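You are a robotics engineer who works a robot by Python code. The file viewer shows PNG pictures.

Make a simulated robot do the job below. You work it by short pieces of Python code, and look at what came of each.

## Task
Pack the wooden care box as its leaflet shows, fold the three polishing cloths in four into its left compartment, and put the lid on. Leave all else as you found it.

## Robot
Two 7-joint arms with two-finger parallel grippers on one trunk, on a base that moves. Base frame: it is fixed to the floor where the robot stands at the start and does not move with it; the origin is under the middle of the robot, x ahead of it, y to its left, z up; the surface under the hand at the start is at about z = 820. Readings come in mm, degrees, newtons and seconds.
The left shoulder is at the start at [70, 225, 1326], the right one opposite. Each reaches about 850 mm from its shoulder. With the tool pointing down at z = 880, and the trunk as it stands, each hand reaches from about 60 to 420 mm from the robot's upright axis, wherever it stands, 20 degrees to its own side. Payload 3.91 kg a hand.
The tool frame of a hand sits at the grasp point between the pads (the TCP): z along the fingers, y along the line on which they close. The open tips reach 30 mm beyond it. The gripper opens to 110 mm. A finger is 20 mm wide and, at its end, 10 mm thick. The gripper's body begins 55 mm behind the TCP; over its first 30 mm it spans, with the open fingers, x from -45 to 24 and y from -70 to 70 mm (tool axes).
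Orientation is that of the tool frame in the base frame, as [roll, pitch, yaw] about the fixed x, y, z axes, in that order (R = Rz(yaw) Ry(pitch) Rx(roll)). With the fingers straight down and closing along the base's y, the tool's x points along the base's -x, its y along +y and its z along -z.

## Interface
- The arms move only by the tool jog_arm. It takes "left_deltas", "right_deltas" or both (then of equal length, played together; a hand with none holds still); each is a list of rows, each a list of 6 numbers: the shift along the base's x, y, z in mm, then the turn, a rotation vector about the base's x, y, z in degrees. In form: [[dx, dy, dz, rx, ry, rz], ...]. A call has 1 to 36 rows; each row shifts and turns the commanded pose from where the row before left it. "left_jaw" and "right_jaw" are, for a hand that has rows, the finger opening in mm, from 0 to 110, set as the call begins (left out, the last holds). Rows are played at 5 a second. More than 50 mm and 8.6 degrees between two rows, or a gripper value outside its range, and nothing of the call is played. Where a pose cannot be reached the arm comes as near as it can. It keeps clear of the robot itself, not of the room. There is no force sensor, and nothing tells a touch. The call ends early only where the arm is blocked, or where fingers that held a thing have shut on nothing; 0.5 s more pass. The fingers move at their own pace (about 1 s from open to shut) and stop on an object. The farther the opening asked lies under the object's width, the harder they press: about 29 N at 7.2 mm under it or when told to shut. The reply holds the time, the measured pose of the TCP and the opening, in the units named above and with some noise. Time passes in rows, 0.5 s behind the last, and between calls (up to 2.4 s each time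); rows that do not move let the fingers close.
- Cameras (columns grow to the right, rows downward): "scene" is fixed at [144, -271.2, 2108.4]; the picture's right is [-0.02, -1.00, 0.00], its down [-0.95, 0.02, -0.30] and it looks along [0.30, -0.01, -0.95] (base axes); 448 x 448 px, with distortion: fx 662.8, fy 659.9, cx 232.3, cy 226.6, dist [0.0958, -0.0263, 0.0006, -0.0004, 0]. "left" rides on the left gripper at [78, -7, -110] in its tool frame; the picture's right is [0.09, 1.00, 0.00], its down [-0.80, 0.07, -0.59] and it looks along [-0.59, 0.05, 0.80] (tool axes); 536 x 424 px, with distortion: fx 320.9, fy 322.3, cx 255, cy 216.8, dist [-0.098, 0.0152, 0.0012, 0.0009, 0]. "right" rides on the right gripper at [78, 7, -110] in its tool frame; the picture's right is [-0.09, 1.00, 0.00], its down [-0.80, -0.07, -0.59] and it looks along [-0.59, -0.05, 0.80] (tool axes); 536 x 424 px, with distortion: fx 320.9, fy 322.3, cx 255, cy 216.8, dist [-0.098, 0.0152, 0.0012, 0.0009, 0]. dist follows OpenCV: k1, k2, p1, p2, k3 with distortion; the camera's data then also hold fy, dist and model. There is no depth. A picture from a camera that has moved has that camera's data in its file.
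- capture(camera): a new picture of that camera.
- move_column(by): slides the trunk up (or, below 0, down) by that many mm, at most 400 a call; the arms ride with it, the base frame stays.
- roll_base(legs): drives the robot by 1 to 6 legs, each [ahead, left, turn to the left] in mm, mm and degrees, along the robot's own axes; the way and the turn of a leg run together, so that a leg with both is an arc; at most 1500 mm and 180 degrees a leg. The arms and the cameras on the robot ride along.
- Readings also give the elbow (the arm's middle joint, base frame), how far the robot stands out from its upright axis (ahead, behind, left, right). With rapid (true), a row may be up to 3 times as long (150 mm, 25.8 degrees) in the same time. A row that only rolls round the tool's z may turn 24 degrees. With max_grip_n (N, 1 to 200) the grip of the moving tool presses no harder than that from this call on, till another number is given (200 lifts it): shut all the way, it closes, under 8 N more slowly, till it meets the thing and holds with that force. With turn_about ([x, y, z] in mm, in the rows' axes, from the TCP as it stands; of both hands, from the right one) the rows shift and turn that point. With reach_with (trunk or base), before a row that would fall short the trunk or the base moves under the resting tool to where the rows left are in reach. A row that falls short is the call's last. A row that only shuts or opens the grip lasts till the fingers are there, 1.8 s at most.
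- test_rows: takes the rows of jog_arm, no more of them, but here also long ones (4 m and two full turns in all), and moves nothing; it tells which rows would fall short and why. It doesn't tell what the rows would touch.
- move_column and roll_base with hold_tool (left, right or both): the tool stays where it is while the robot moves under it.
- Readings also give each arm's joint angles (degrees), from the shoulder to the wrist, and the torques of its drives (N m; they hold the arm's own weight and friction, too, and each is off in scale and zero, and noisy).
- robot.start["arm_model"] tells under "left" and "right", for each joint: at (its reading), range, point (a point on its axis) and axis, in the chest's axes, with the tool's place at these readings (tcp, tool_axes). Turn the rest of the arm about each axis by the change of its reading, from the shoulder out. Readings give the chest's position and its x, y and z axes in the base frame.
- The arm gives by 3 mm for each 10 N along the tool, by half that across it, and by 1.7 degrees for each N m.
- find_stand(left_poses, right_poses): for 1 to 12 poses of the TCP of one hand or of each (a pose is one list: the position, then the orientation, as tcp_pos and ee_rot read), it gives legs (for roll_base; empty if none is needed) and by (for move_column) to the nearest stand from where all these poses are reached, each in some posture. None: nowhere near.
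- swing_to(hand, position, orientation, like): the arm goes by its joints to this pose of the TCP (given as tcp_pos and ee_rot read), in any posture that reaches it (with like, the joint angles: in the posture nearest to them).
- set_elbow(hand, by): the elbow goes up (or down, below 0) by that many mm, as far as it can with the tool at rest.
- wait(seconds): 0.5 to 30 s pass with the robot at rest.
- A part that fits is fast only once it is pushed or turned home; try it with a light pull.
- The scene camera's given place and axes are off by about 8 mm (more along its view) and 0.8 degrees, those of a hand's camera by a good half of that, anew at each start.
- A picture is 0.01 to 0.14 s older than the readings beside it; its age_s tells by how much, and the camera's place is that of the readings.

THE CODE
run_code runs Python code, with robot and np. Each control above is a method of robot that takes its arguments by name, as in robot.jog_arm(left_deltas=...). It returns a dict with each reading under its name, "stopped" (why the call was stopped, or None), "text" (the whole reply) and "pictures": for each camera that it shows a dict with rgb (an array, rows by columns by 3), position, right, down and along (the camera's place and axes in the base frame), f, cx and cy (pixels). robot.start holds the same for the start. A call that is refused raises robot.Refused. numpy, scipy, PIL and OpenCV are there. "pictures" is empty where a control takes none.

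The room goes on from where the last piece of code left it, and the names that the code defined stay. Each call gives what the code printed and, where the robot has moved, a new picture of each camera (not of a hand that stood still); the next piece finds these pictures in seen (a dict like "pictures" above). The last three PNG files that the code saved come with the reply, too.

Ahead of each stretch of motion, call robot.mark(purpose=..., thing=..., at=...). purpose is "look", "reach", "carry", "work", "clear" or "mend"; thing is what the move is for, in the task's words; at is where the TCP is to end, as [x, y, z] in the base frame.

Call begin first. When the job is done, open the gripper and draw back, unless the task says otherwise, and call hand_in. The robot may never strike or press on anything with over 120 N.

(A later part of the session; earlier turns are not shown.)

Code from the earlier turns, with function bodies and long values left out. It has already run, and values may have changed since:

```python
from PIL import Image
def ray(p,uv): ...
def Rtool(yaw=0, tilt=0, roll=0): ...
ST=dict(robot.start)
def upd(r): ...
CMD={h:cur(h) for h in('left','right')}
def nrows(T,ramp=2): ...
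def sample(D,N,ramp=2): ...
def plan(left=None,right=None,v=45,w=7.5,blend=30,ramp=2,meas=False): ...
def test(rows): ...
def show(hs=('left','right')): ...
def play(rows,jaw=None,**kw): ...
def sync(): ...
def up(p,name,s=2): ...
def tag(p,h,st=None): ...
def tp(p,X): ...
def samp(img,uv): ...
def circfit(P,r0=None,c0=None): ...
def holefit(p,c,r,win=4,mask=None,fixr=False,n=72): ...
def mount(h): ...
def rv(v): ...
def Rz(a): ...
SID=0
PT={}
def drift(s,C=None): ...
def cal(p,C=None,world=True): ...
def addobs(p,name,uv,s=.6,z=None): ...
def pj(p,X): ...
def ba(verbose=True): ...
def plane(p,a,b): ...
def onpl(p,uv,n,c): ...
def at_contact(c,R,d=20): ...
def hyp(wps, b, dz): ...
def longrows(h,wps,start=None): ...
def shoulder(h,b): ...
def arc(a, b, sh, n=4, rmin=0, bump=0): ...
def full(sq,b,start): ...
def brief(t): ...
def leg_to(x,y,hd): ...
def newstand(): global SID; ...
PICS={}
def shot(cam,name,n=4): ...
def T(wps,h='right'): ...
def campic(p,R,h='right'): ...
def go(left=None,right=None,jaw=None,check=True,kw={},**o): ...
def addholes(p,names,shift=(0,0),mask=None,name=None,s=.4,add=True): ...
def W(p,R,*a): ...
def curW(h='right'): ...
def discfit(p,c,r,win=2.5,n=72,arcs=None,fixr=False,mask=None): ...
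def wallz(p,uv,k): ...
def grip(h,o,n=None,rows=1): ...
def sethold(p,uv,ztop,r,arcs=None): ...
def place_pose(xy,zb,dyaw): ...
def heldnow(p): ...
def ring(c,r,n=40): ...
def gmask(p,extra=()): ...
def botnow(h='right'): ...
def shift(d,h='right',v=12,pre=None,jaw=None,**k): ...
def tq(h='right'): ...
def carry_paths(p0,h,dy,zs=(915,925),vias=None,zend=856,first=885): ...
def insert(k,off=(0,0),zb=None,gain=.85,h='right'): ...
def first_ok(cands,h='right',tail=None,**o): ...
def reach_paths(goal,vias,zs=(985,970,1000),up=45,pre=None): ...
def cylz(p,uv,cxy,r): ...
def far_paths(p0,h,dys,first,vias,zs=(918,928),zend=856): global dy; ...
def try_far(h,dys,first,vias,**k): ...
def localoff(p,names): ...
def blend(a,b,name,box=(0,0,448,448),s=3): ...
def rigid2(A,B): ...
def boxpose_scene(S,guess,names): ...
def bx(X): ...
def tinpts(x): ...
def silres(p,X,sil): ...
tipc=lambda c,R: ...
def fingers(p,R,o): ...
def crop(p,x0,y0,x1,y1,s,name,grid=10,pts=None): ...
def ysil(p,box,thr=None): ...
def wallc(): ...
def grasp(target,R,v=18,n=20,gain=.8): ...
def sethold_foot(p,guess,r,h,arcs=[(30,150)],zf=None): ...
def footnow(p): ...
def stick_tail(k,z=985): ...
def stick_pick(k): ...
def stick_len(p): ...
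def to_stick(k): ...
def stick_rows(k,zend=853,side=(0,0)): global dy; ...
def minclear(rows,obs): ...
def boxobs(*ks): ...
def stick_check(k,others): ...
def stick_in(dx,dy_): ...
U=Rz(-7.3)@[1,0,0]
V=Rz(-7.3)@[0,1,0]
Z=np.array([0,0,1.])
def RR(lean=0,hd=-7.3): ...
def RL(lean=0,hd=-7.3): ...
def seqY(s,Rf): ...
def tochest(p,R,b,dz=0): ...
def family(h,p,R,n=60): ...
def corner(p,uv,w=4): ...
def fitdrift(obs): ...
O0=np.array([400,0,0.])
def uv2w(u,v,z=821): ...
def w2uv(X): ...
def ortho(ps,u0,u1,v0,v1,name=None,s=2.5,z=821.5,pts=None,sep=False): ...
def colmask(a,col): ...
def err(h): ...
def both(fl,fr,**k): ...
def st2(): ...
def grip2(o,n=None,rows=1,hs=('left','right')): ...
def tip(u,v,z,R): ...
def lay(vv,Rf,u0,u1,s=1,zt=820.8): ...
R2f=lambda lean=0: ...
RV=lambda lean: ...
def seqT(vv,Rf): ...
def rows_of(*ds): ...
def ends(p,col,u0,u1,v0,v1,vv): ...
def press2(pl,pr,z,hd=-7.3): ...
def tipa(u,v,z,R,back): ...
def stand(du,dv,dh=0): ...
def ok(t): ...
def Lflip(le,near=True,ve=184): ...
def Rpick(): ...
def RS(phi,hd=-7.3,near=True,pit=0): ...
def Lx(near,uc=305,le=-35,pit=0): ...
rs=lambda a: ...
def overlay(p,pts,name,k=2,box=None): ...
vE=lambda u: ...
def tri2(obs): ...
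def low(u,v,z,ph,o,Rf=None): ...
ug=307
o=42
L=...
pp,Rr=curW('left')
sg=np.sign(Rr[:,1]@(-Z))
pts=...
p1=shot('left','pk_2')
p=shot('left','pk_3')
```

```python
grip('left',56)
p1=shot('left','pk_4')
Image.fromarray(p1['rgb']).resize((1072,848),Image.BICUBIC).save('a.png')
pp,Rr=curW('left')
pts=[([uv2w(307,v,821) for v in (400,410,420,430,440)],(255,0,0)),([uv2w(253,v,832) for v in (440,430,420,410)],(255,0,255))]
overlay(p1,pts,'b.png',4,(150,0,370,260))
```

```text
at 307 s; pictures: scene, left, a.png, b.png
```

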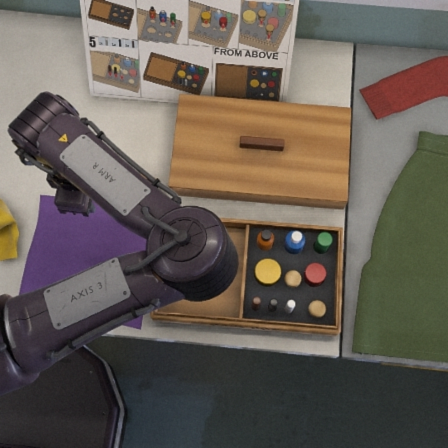

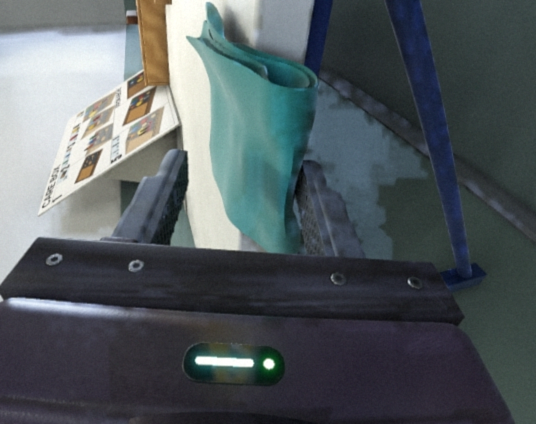

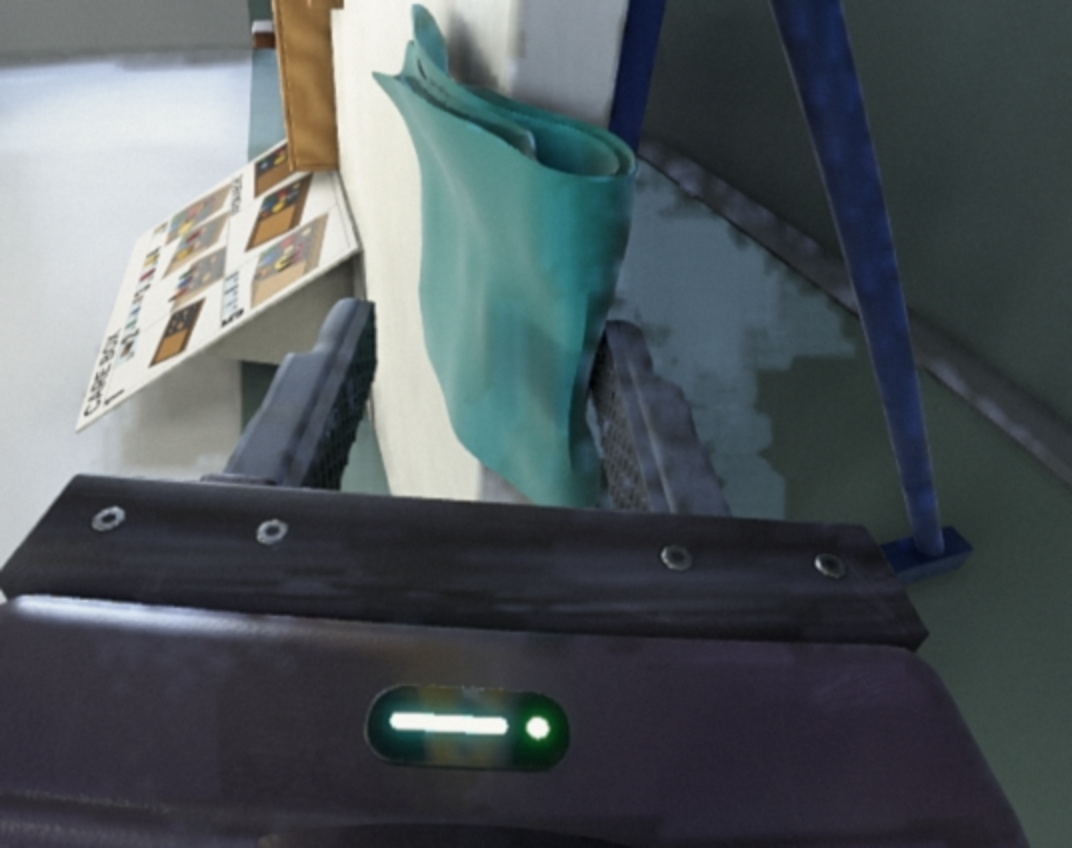

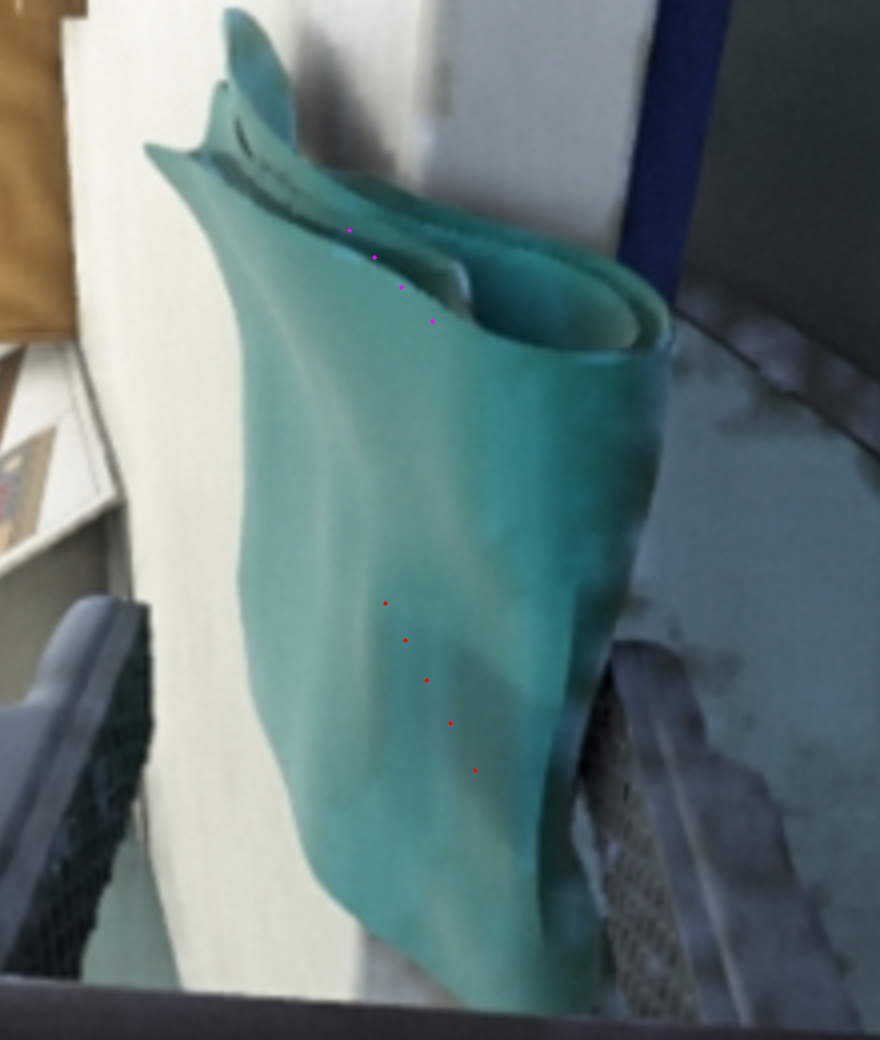

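```python
o=66
L=[low(ug,428,787,76,o)+(10,4),low(ug,400.7,785,78,o)+(12,)]
go(left=L,jaw={'left':o},ramp=1,w=4)
p1=shot('left','pk_5')
pp,Rr=curW('left')
pts=[([pp+Rr@[0,o/2*sg,z] for z in (30,20,10,0,-10)],(255,0,0))]
overlay(p1,pts,'b.png',4,(150,0,400,260))
```

```text
left hand would fall short: row 2 (row 2: the arm is stretched; short by 4.0 mm and 1.0 degrees; the last pose is in reach with the trunk moved by -100.0 mm; with reach_with the robot looks for a place from which the rows are in reach)
Traceback (most recent call last):
  File "code136", line 3, in <module>
    go(left=L,jaw={'left':o},ramp=1,w=4)
    ~~^^^^^^^^^^^^^^^^^^^^^^^^^^^^^^^^^^
  File "code19", line 6, in go
    if 'every row' not in t: print(t);raise RuntimeError('not in reach')
                                      ^^^^^^^^^^^^^^^^^^^^^^^^^^^^^^^^^^
RuntimeError: not in reach
at 307 s; pictures: scene
```

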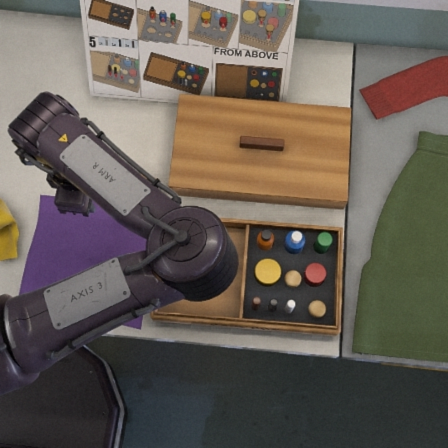

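```python
o=68
L=[low(ug,427,787,72,o)+(10,4),low(ug,400.7,785,74,o)+(12,)]
go(left=L,jaw={'left':o},ramp=1,w=4)
p1=shot('left','pk_5')
pp,Rr=curW('left')
pts=[([pp+Rr@[0,o/2*sg,z] for z in (30,20,10,0,-10)],(255,0,0))]
overlay(p1,pts,'b.png',4,(150,0,400,260));st2()
```

```text
left uv [304.  420.7] z 826.4 err [-0.3  0.6  0.5] open 68.3 tq [16.48, 3.67, 3.06, -0.46, 0.55, 0.98]
right uv [150.7 -31.6] z 1040.0 err [ 0.5 -1.7  0. ] open 21.9 tq [11.43, -2.6, 6.13, -0.37, -0.13, 0.03]
at 309 s; pictures: scene, left, b.png
```

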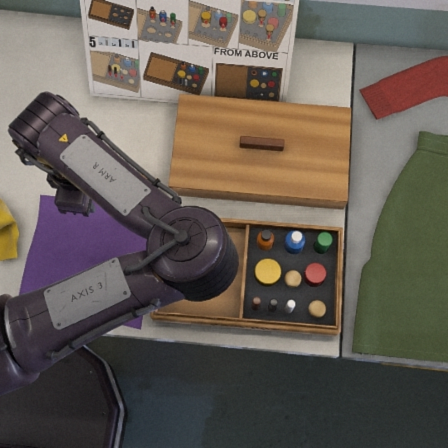

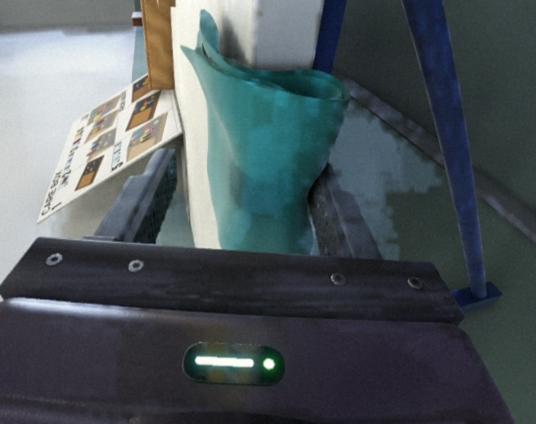

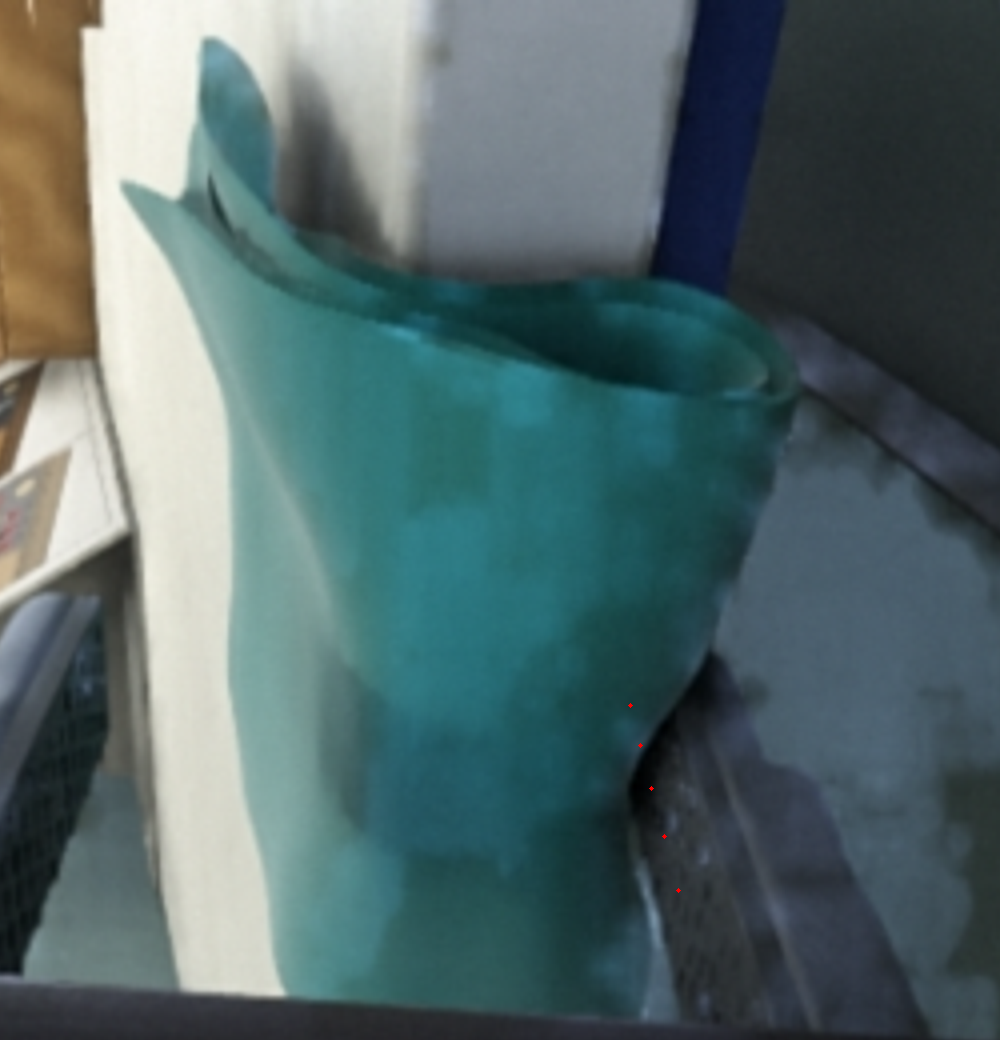

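```python
def onu(p,q,u):
    c=cal(p);d=ray(c,q)[0];o=np.array(c['position']);t=(u-(o-O0)@U)/(d@U);X=o+t*d;return np.round([w2uv(X)[1],X[2]],1)
for nm,qs in (('pk_5',[(349,95),(335,102),(315,72),(256,70),(202.5,9.5)]),('pk_4',[(317,85),(300,88),(300,62),(208,2.5)]),('fl_5',[(274,48),(260,44),(177,9)]),('pk_1',[(324,78),(305,84),(250,12)])):
    print(nm,[onu(PICS[nm],q,253).tolist() for q in qs])
```

```text
pk_5 [[426.0, 789.9], [432.3, 798.9], [400.5, 792.4], [398.7, 818.0], [253.4, 819.1]]
pk_4 [[445.9, 810.1], [448.9, 818.5], [416.7, 804.3], [243.3, 813.6]]
fl_5 [[403.5, 822.8], [392.8, 824.9], [264.4, 812.0]]
pk_1 [[391.2, 827.6], [398.4, 839.0], [238.6, 818.3]]
at 309 s; pictures: none, as the robot has not moved
```

```python
L=[low(ug,418,797,71,o)+(12,8),low(ug,429,815,70,o)+(12,6),low(ug,427,824,70,o)+(10,3),low(ug,414,824,71,o)+(10,)]
go(left=L,ramp=1,w=4)
p1=shot('left','pk_6')
pp,Rr=curW('left')
pts=[([pp+Rr@[0,o/2*sg,z] for z in (30,20,10,0,-10)],(255,0,0)),([uv2w(257,v,832) for v in (440,430,420,410)],(255,0,255))]
overlay(p1,pts,'b.png',4,(150,0,400,260));st2()
```

```text
left uv [304.  431.8] z 866.8 err [-0.3  0.7  0.9] open 68.3 tq [15.8, 4.57, 5.14, 0.65, 0.44, 1.0]
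right uv [150.8 -31.4] z 1040.0 err [ 0.6 -1.5  0. ] open 21.9 tq [11.5, -2.59, 6.06, -0.38, -0.1, 0.06]
at 312 s; pictures: scene, left, b.png
```

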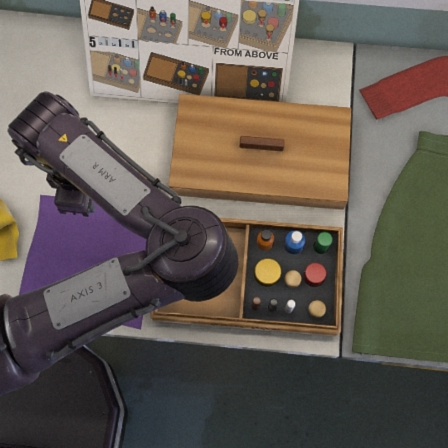

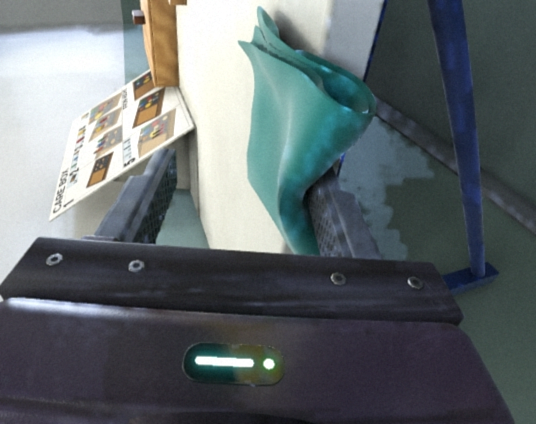

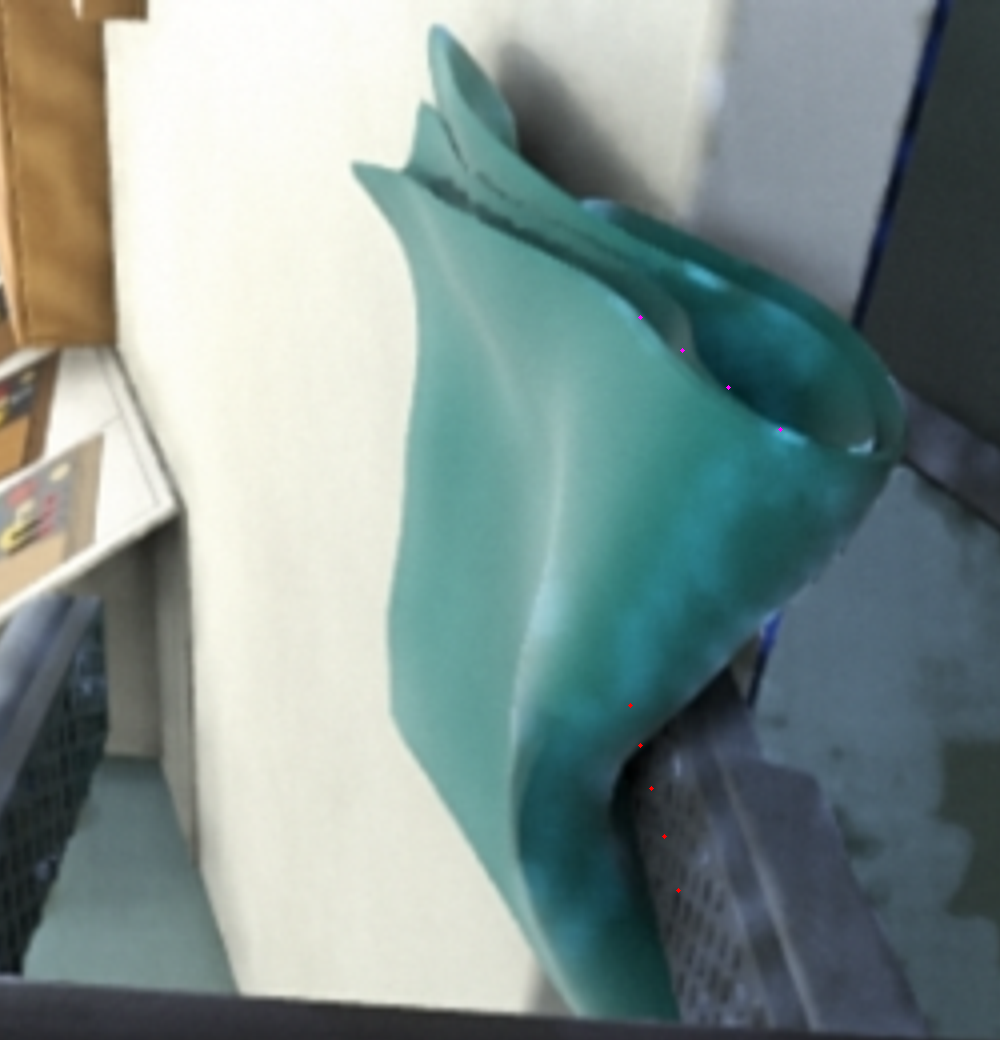

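```python
go(left=[low(ug,412,829,71,6)+(4.5,)],ramp=1,jaw={'left':0},kw=dict(max_grip_n=7.8));print(ST['left_opening'],ST['time_s'])
grip('left',0,7.8);print(ST['left_opening'])
p1=shot('left','pk_7')
pp,Rr=curW('left')
pts=[([pp+Rr@[10,0,z] for z in (30,20,10,0,-10)],(255,0,0))]
overlay(p1,pts,'b.png',4,(150,0,400,260));st2()
```

```text
44.4 313.5
26.5
left uv [304.5 439.5] z 841.2 err [ 0.1  0.2 -0.4] open 26.5 tq [15.49, 3.81, 3.63, -0.23, 0.44, 1.05]
right uv [150.7 -31.5] z 1040.0 err [ 0.5 -1.6  0. ] open 21.9 tq [11.41, -2.72, 6.19, -0.24, -0.13, 0.04]
at 316 s; pictures: scene, left, b.png
```

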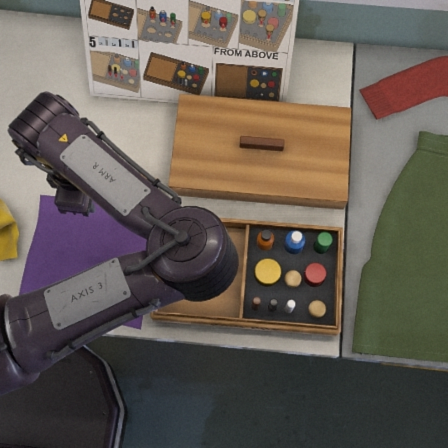

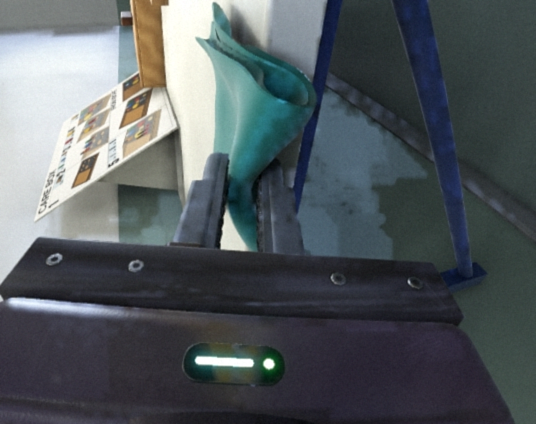

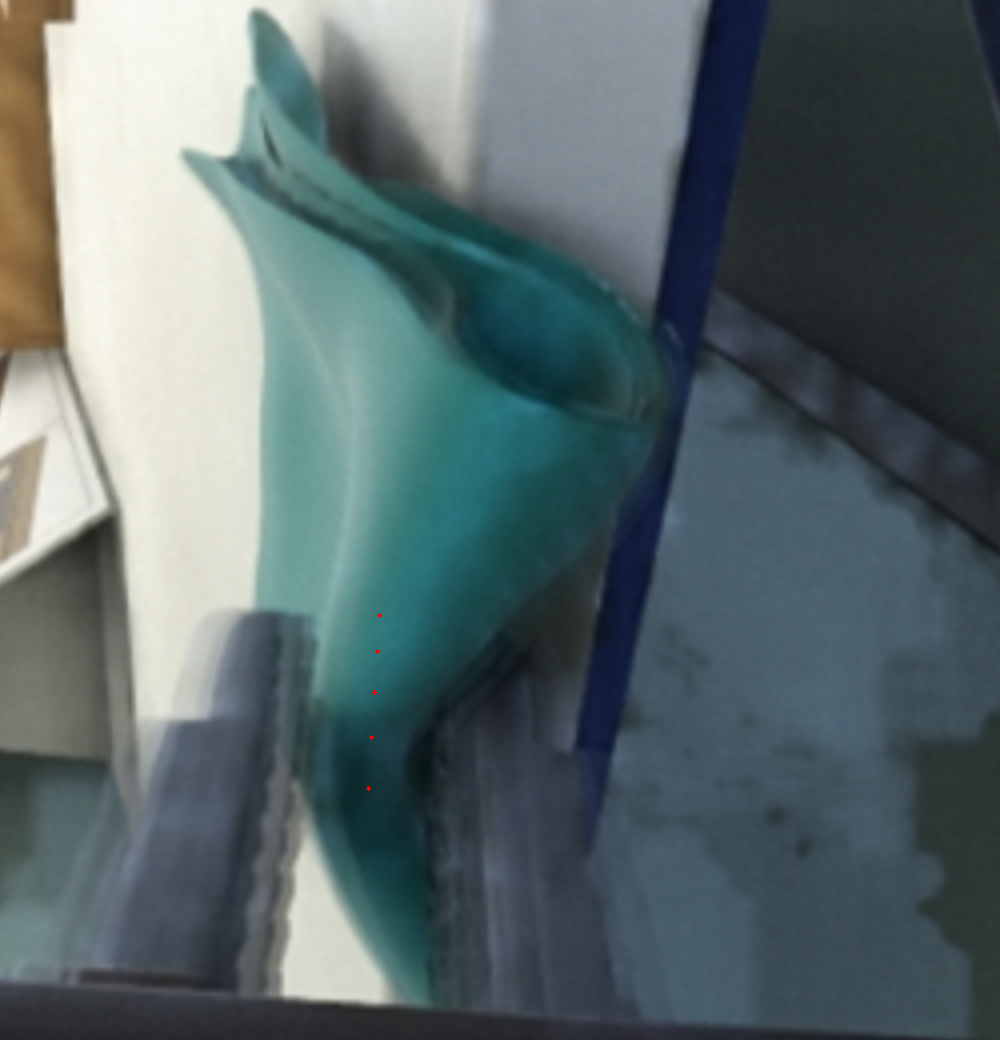

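```python
grip('left',0,20);print(ST['left_opening'])
p1=shot('left','pk_8')
pp,Rr=curW('left')
pts=[([pp+Rr@[10,0,z] for z in (30,20,10,0,-10)],(255,0,0))]
overlay(p1,pts,'b.png',4,(150,0,400,260));st2()
```

```text
3.9
left uv [304.3 439.5] z 841.1 err [-0.1  0.3 -0.5] open 3.9 tq [15.41, 3.97, 3.9, 0.0, 0.5, 1.02]
right uv [150.8 -31.5] z 1040.0 err [ 0.6 -1.6  0. ] open 21.9 tq [11.37, -2.67, 6.04, -0.34, -0.12, 0.05]
at 316 s; pictures: scene, left, b.png
```

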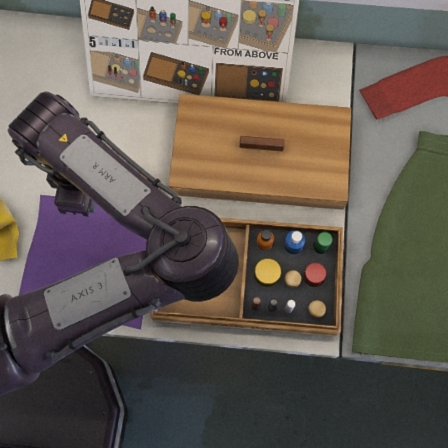

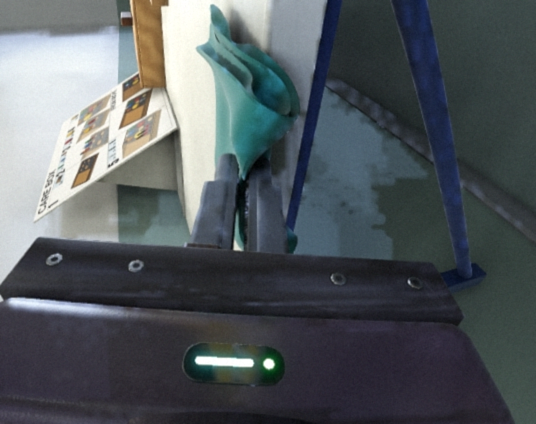

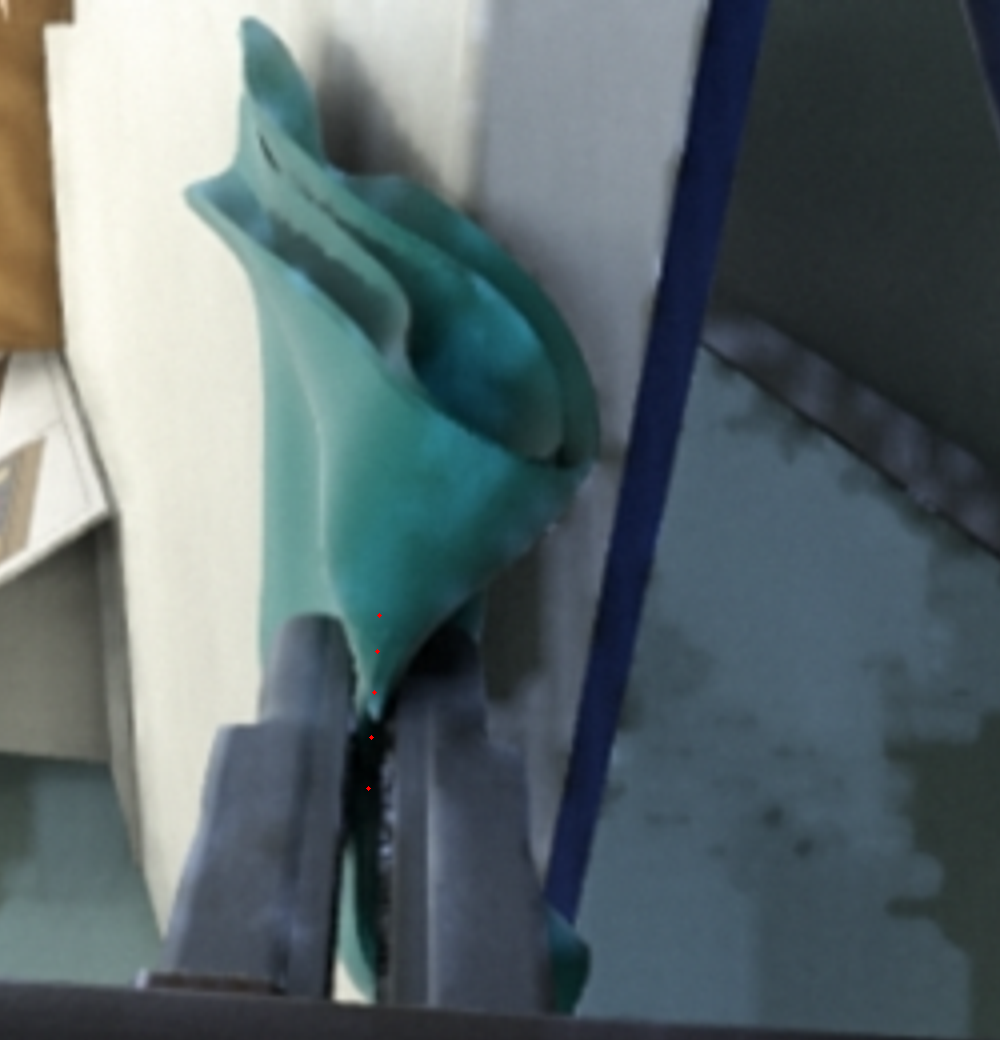

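```python
robot.mark(purpose='carry',thing='teal polishing cloth, folded, to the left compartment',at=[460,-245,875])
go(left=[tip(ug,404,862,rs(55)),tip(ug,386,890,rs(35))],v=14,w=7,blend=15)
print(ST['left_opening'])
p1=shot('left','pk_9');Image.fromarray(p1['rgb']).resize((1072,848),Image.BICUBIC).save('a.png')
```

```text
3.9
at 320 s; pictures: scene, left, a.png
```

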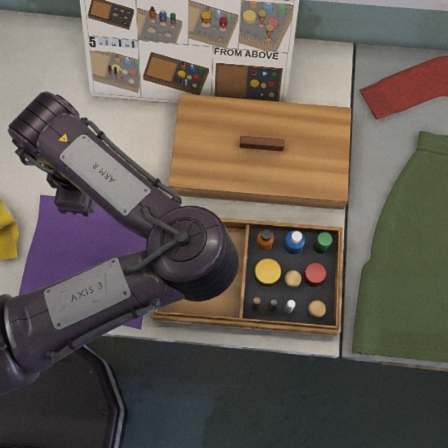

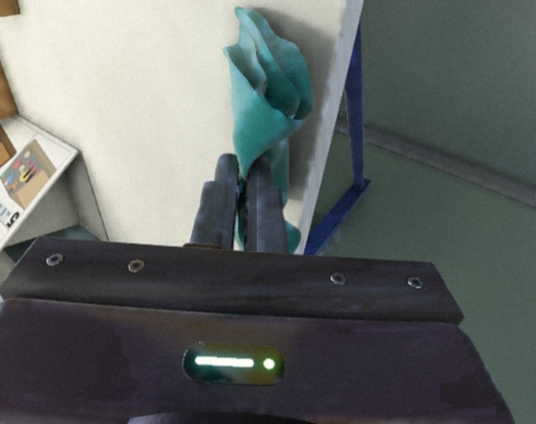

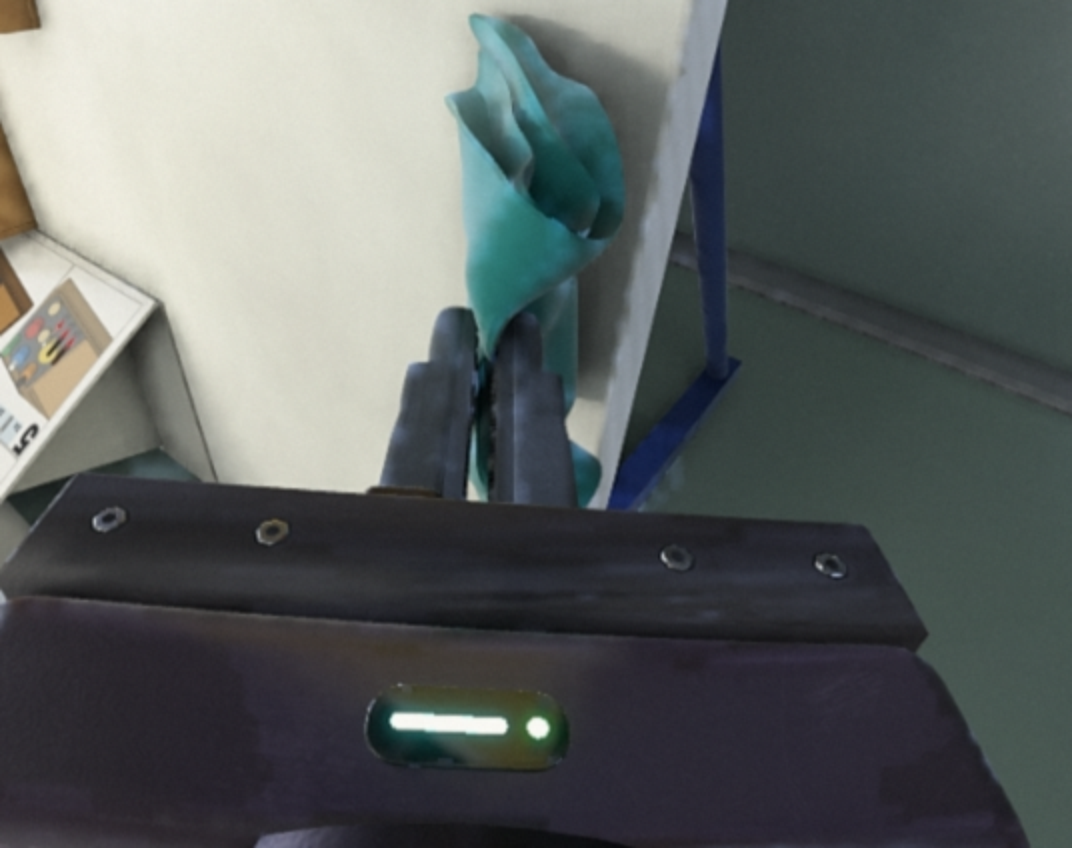

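```python
def standuv(u,v,h): p=uv2w(u,v,0);return (p[0],p[1],h)
hb=-5.3
def layv(uq=90,v0=-285,v1=-197,zf=828,le=25):
    r=lambda a:RS(a,hd=hb)
    return [tip(uq,v0,990,r(0)),tip(uq,v0,zf+100,r(0)),tip(uq,v0+.4*(v1-v0),zf+75,r(8)),tip(uq,v0+.75*(v1-v0),zf+42,r(18)),tip(uq,v1,zf+18,r(le))]
up=[tip(ug,360,950,rs(5)),tip(250,330,990,RS(0))]
def purple():
    return [tip(88,93,930,RL(0)),tip(88,93,821,RL(0))],[tip(88,-99,930,RR(0)),tip(88,-99,821,RR(0))]
RP=[W(uv2w(120,-120,1060),RR(0))]
for h in (-7.3,-17,-27):
  for bu in (-260,-220):
    for bv in (-20,-70,-120,-180):
        b=standuv(bu,bv,h);res=[]
        L=up+hyp(layv(),b,0)
        t=robot.test_rows(left_deltas=longrows('left',L),right_deltas=longrows('right',RP*len(L)))['text'];res.append('ok' if ok(t) else t[28:90])
        l,r_=purple();L=up+hyp(l,b,0);Rr_=[CMD['right']]*2+hyp(r_,b,0)
        t=robot.test_rows(left_deltas=longrows('left',L),right_deltas=longrows('right',Rr_))['text'];res.append('ok' if ok(t) else t[:100])
        print(h,bu,bv,res)
```

```text
-7.3 -260 -20 ['row 3, 4, 5 (row 3: joint 5, 7 at its end (1 is at the shoulde', 'ok']
-7.3 -260 -70 ['row 3, 4, 5 (row 3: joint 5, 7 at its end (1 is at the shoulde', 'ok']
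-7.3 -260 -120 ['row 3, 4, 5 (row 3: joint 5, 7 at its end (1 is at the shoulde', 'ok']
-7.3 -260 -180 ['row 3, 4, 5 (row 3: joint 5, 7 at its end (1 is at the shoulde', 'ok']
-7.3 -220 -20 ['row 3, 4, 5, 6 (row 3: joint 5, 7 at its end (1 is at the shou', 'ok']
-7.3 -220 -70 ['row 3, 4, 5, 6 (row 3: joint 5, 7 at its end (1 is at the shou', 'ok']
-7.3 -220 -120 ['row 3, 4, 5, 6 (row 3: joint 5, 7 at its end (1 is at the shou', 'ok']
-7.3 -220 -180 ['row 3, 4, 5, 6 (row 3: joint 5, 7 at its end (1 is at the shou', 'ok']
-17 -260 -20 ['row 3, 4, 5, 6 (row 3: joint 5, 7 at its end (1 is at the shou', 'ok']
-17 -260 -70 ['row 3, 4, 5, 6 (row 3: joint 5, 7 at its end (1 is at the shou', 'ok']
-17 -260 -120 ['row 3, 4, 5, 6 (row 3: joint 5, 7 at its end (1 is at the shou', 'ok']
-17 -260 -180 ['row 3, 4, 5, 6 (row 3: joint 5, 7 at its end (1 is at the shou', 'ok']
-17 -220 -20 ['row 3, 4, 5, 6 (row 3: joint 5, 7 at its end (1 is at the shou', 'ok']
-17 -220 -70 ['row 3, 4, 5, 6 (row 3: joint 5, 7 at its end (1 is at the shou', 'ok']
-17 -220 -120 ['row 3, 4, 5, 6 (row 3: joint 5, 7 at its end (1 is at the shou', 'ok']
-17 -220 -180 ['row 3, 4, 5, 6 (row 3: joint 5, 7 at its end (1 is at the shou', 'ok']
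-27 -260 -20 ['row 3, 4, 5, 6 (row 3: joint 5, 7 at its end (1 is at the shou', 'ok']
-27 -260 -70 ['row 3, 4, 5, 6 (row 3: joint 5, 7 at its end (1 is at the shou', 'ok']
-27 -260 -120 ['row 3, 4, 5, 6 (row 3: joint 5, 7 at its end (1 is at the shou', 'ok']
-27 -260 -180 ['row 3, 4, 5, 6 (row 3: joint 5, 7 at its end (1 is at the shou', "right hand would fall short: row 3, 4 (row 3: the arm would meet the robot's body; short by 30.0 mm "]
-27 -220 -20 ['row 3, 4, 5, 6, 7 (row 3: joint 5, 7 at its end (1 is at the s', 'ok']
-27 -220 -70 ['row 3, 4, 5, 6, 7 (row 3: joint 5, 7 at its end (1 is at the s', 'ok']
-27 -220 -120 ['row 3, 4, 5, 6 (row 3: joint 5, 7 at its end (1 is at the shou', 'ok']
-27 -220 -180 ['row 3, 4, 5, 6 (row 3: joint 5, 7 at its end (1 is at the shou', "right hand would fall short: row 3, 4 (row 3: the arm would meet the robot's body; short by 23.0 mm "]
at 324 s; pictures: scene
```

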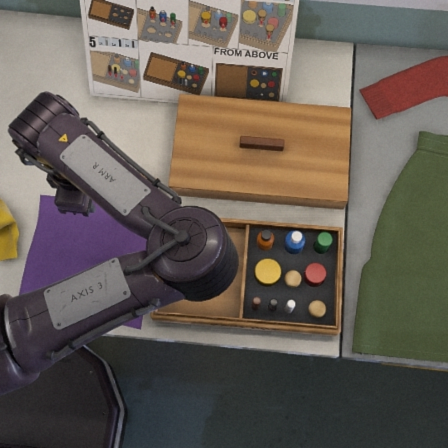

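```python
def layu(vq=-232,s=-1,zf=828,le=28,u0=None,u1=None):
    r=lambda a:RL(a*s,hb)
    if u0 is None: u0,u1=(150,58) if s<0 else (32,124)
    return [tip(u0,vq,990,r(0)),tip(u0,vq,zf+100,r(0)),tip(u0+.4*(u1-u0),vq,zf+75,r(8)),tip(u0+.75*(u1-u0),vq,zf+42,r(18)),tip(u1,vq,zf+18,r(le))]
up=[tip(ug,360,950,rs(5)),tip(260,300,990,Rtool(-7.3-50,0,0))]
for h in (-7.3,-17,-27):
  for bu in (-270,-230):
    for bv in (-70,-120,-180):
        b=standuv(bu,bv,h);res=[]
        for s_ in (-1,1):
            L=up+hyp(layu(s=s_),b,0)
            t=robot.test_rows(left_deltas=longrows('left',L),right_deltas=longrows('right',RP*len(L)))['text'];res.append('ok' if ok(t) else t[28:100])
        print(h,bu,bv,res)
```

```text
-7.3 -270 -70 ["row 6, 7 (row 6: the arm would meet the robot's body; short by 15.0 mm a", "row 6, 7 (row 6: the arm would meet the robot's body; short by 25.0 mm a"]
-7.3 -270 -120 ["row 7 (row 7: the arm would meet the robot's body; short by 7.0 mm and 2", "row 7 (row 7: the arm would meet the robot's body; short by 17.0 mm and "]
-7.3 -270 -180 ['ok', 'ok']
-7.3 -230 -70 ["row 6, 7 (row 6: the arm would meet the robot's body; short by 41.0 mm a", "row 6, 7 (row 6: the arm would meet the robot's body; short by 7.0 mm an"]
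-7.3 -230 -120 ["row 7 (row 7: the arm would meet the robot's body; short by 29.0 mm and ", 'ok']
-7.3 -230 -180 ['ok', 'ok']
-17 -270 -70 ["row 7 (row 7: the arm would meet the robot's body; short by 10.0 mm and ", 'ok']
-17 -270 -120 ['ok', 'ok']
-17 -270 -180 ['ok', 'ok']
-17 -230 -70 ["row 7 (row 7: the arm would meet the robot's body; short by 29.0 mm and ", 'ok']
-17 -230 -120 ['ok', 'ok']
-17 -230 -180 ['ok', 'ok']
-27 -270 -70 ['ok', 'ok']
-27 -270 -120 ['ok', 'ok']
-27 -270 -180 ['ok', 'ok']
-27 -230 -70 ['ok', 'ok']
-27 -230 -120 ['ok', 'ok']
-27 -230 -180 ['ok', 'ok']
at 324 s; pictures: scene
```

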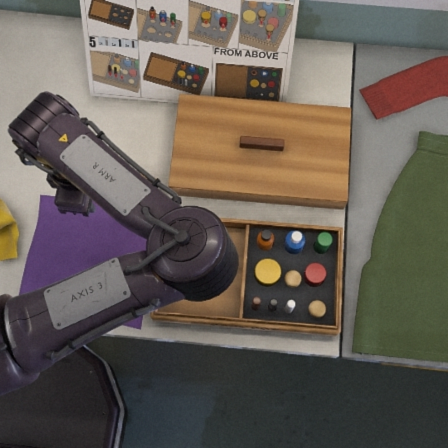

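```python
B=standuv(-250,-120,-18)
tgt=hyp([tip(150,-232,1000,RL(0,hb))],B,0)[0];print(w2uv(tgt[0]))
go(left=[tip(ug,358,945,rs(10))+(18,25),tip(255,290,995,Rtool(-7.3-40,0,0))+(30,40),tgt+(30,)],w=7)
st2()
p1=shot('left','pk_10');p2=shot('right','pk_10r');Image.fromarray(np.hstack([p1['rgb'],p2['rgb']])).resize((1608,636),Image.BICUBIC).save('a.png')
```

```text
[172.4 200.7]
left uv [174.2 199.7] z 1029.6 err [ 0.1 -0.2 -0.4] open 3.9 tq [14.81, 2.56, 7.32, -1.61, 0.04, 0.02]
right uv [150.7 -32.4] z 1039.8 err [ 0.4 -2.5 -0.2] open 21.9 tq [11.44, -2.83, 6.14, -0.38, -0.13, 0.03]
at 329 s; pictures: scene, left, a.png
```

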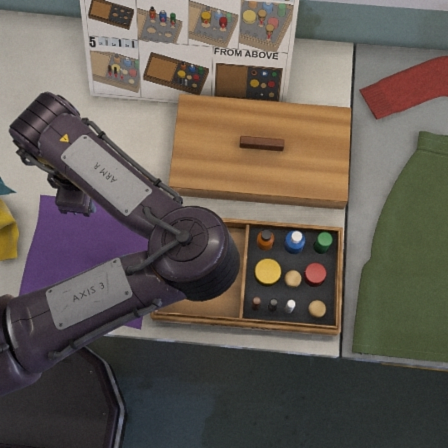

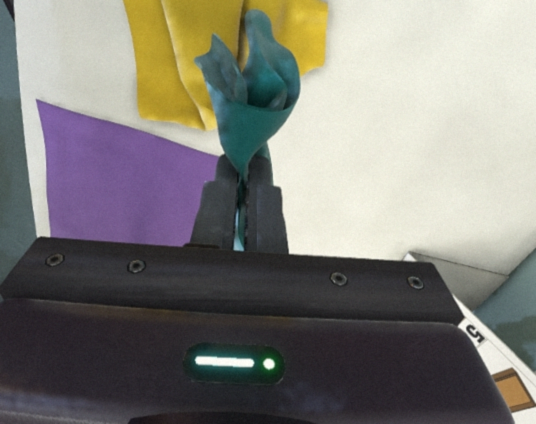

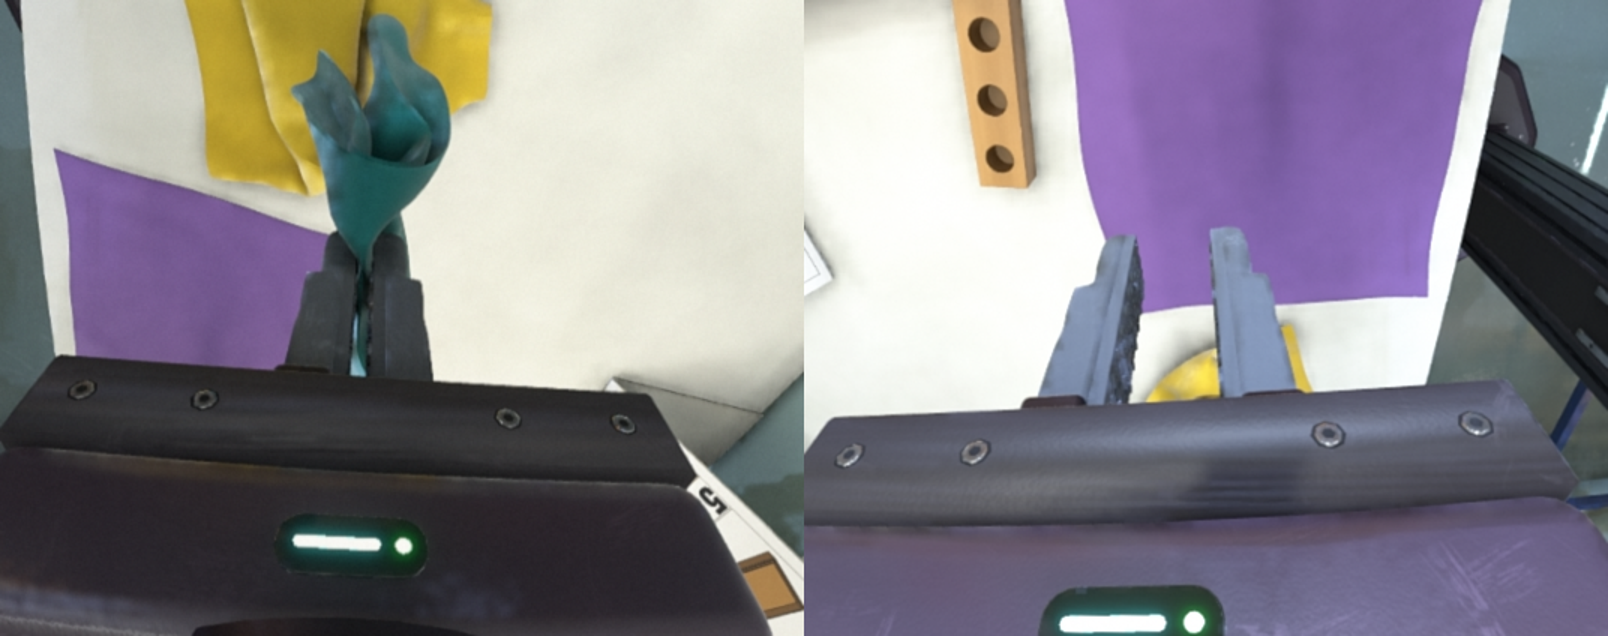

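```python
leg=leg_to(*B);print(leg,B)
r=upd(robot.roll_base(legs=[leg]));newstand();print(r['stopped'],ST['robot x, y, heading'],SID);st2()
ps=[shot('scene','b_s'),shot('left','b_l'),shot('right','b_r')]
Image.fromarray(np.hstack([ps[1]['rgb'],ps[2]['rgb']])).resize((1608,636),Image.BICUBIC).save('a.png')
Image.fromarray(ps[0]['rgb']).resize((1120,1120),Image.BICUBIC).save('b.png')
print(list(PT.keys()))
```

```text
[22.7, -354.4, -10.9] (np.float64(136.77863632033055), np.float64(-87.26118096046594), -18)
None [131.6, -94.5, -18.7] 3
left uv [ 144.6 -245.3] z 1030.0 err [0. 0. 0.] open 3.7 tq [15.19, 2.5, 7.45, -1.49, 0.02, -0.06]
right uv [  75.8 -468.4] z 1039.1 err [0. 0. 0.] open 21.9 tq [11.46, -3.12, 6.42, 0.13, -0.16, 0.11]
['h_orange', 'h_blue', 'h_green', 'h_yellow', 'h_knob1', 'h_red', 'h_brown', 'h_black', 'h_white', 'h_knob2', 'teal BR', 'teal FR', 'yel BR', 'pur BL', 'leaf', 'blue cap', 'green top', 'orange top', 'blk', 'wht', 'pur FL', 'yel FR', 'scr1', 'scr2', 'rimFR', 'rimBRin', 'divF', 'rimBLin', 'lidFR', 'lidFL', 'pur BR', 'teal BL', 'tblBL', 'red top']
at 332 s; pictures: scene, right, left, a.png, b.png
```

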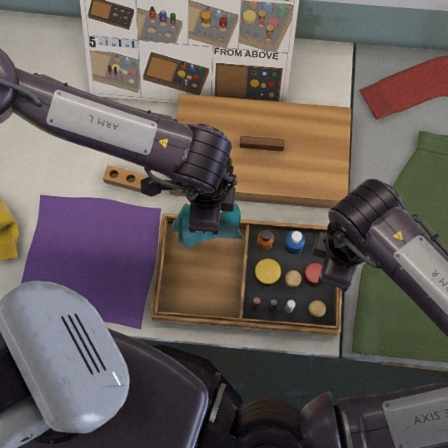

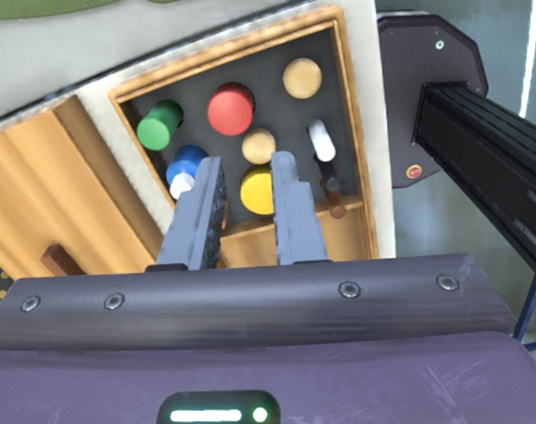

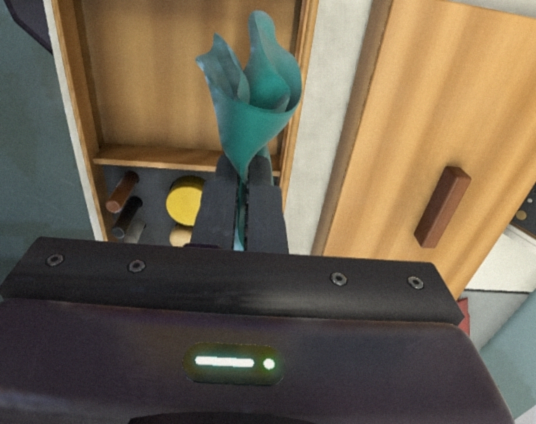

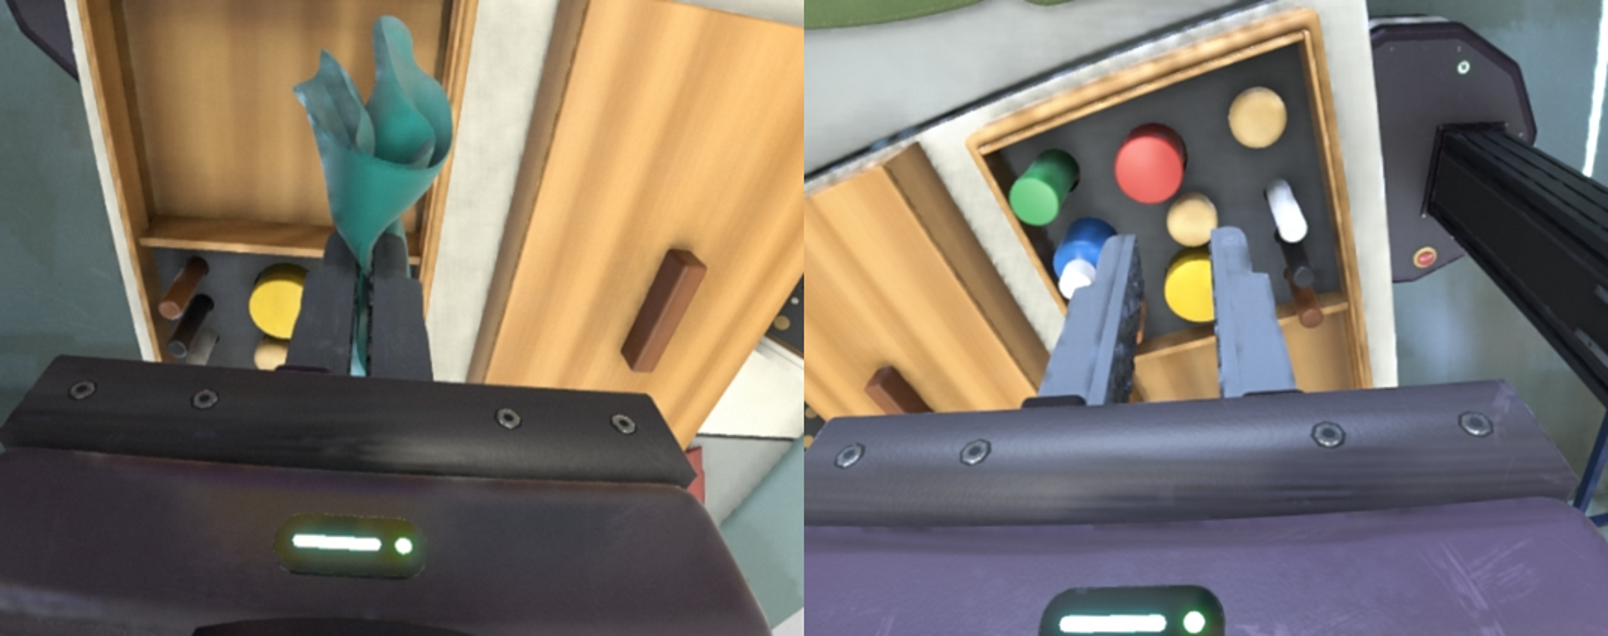

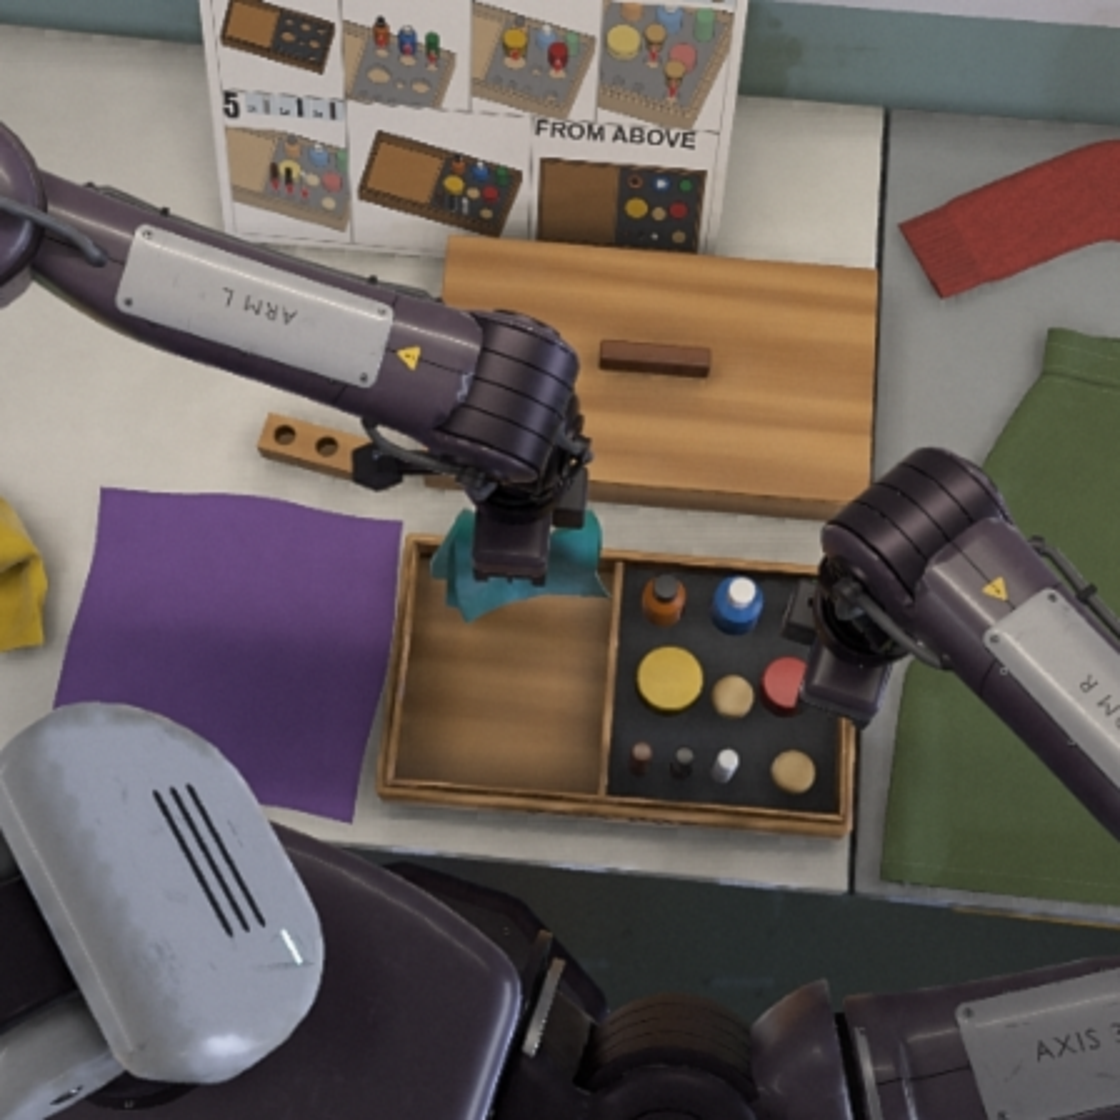

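```python
K=['rimFR','rimBRin','divF','rimBLin']
for k in K: print(k,np.round(bx(PT[k]),1),w2uv(bx(PT[k])))
pts=[([bx(PT[k]) for k in K],(0,0,255))]
overlay(ps[2],pts,'a.png',4,(90,0,390,260));overlay(ps[1],pts,'b.png',4,(30,0,330,260));overlay(ps[0],pts,'c.png',5,(140,200,360,345))
```

```text
rimFR [ 339.7 -493.   865.8] [   2.8 -496.7]
rimBRin [ 526.8 -506.3  874.6] [ 190.1 -486.1]
divF [ 359.4 -313.   863.9] [  -0.5 -315.6]
rimBLin [ 558.4 -170.   873. ] [ 178.7 -148.5]
at 332 s; pictures: a.png, b.png, c.png
```

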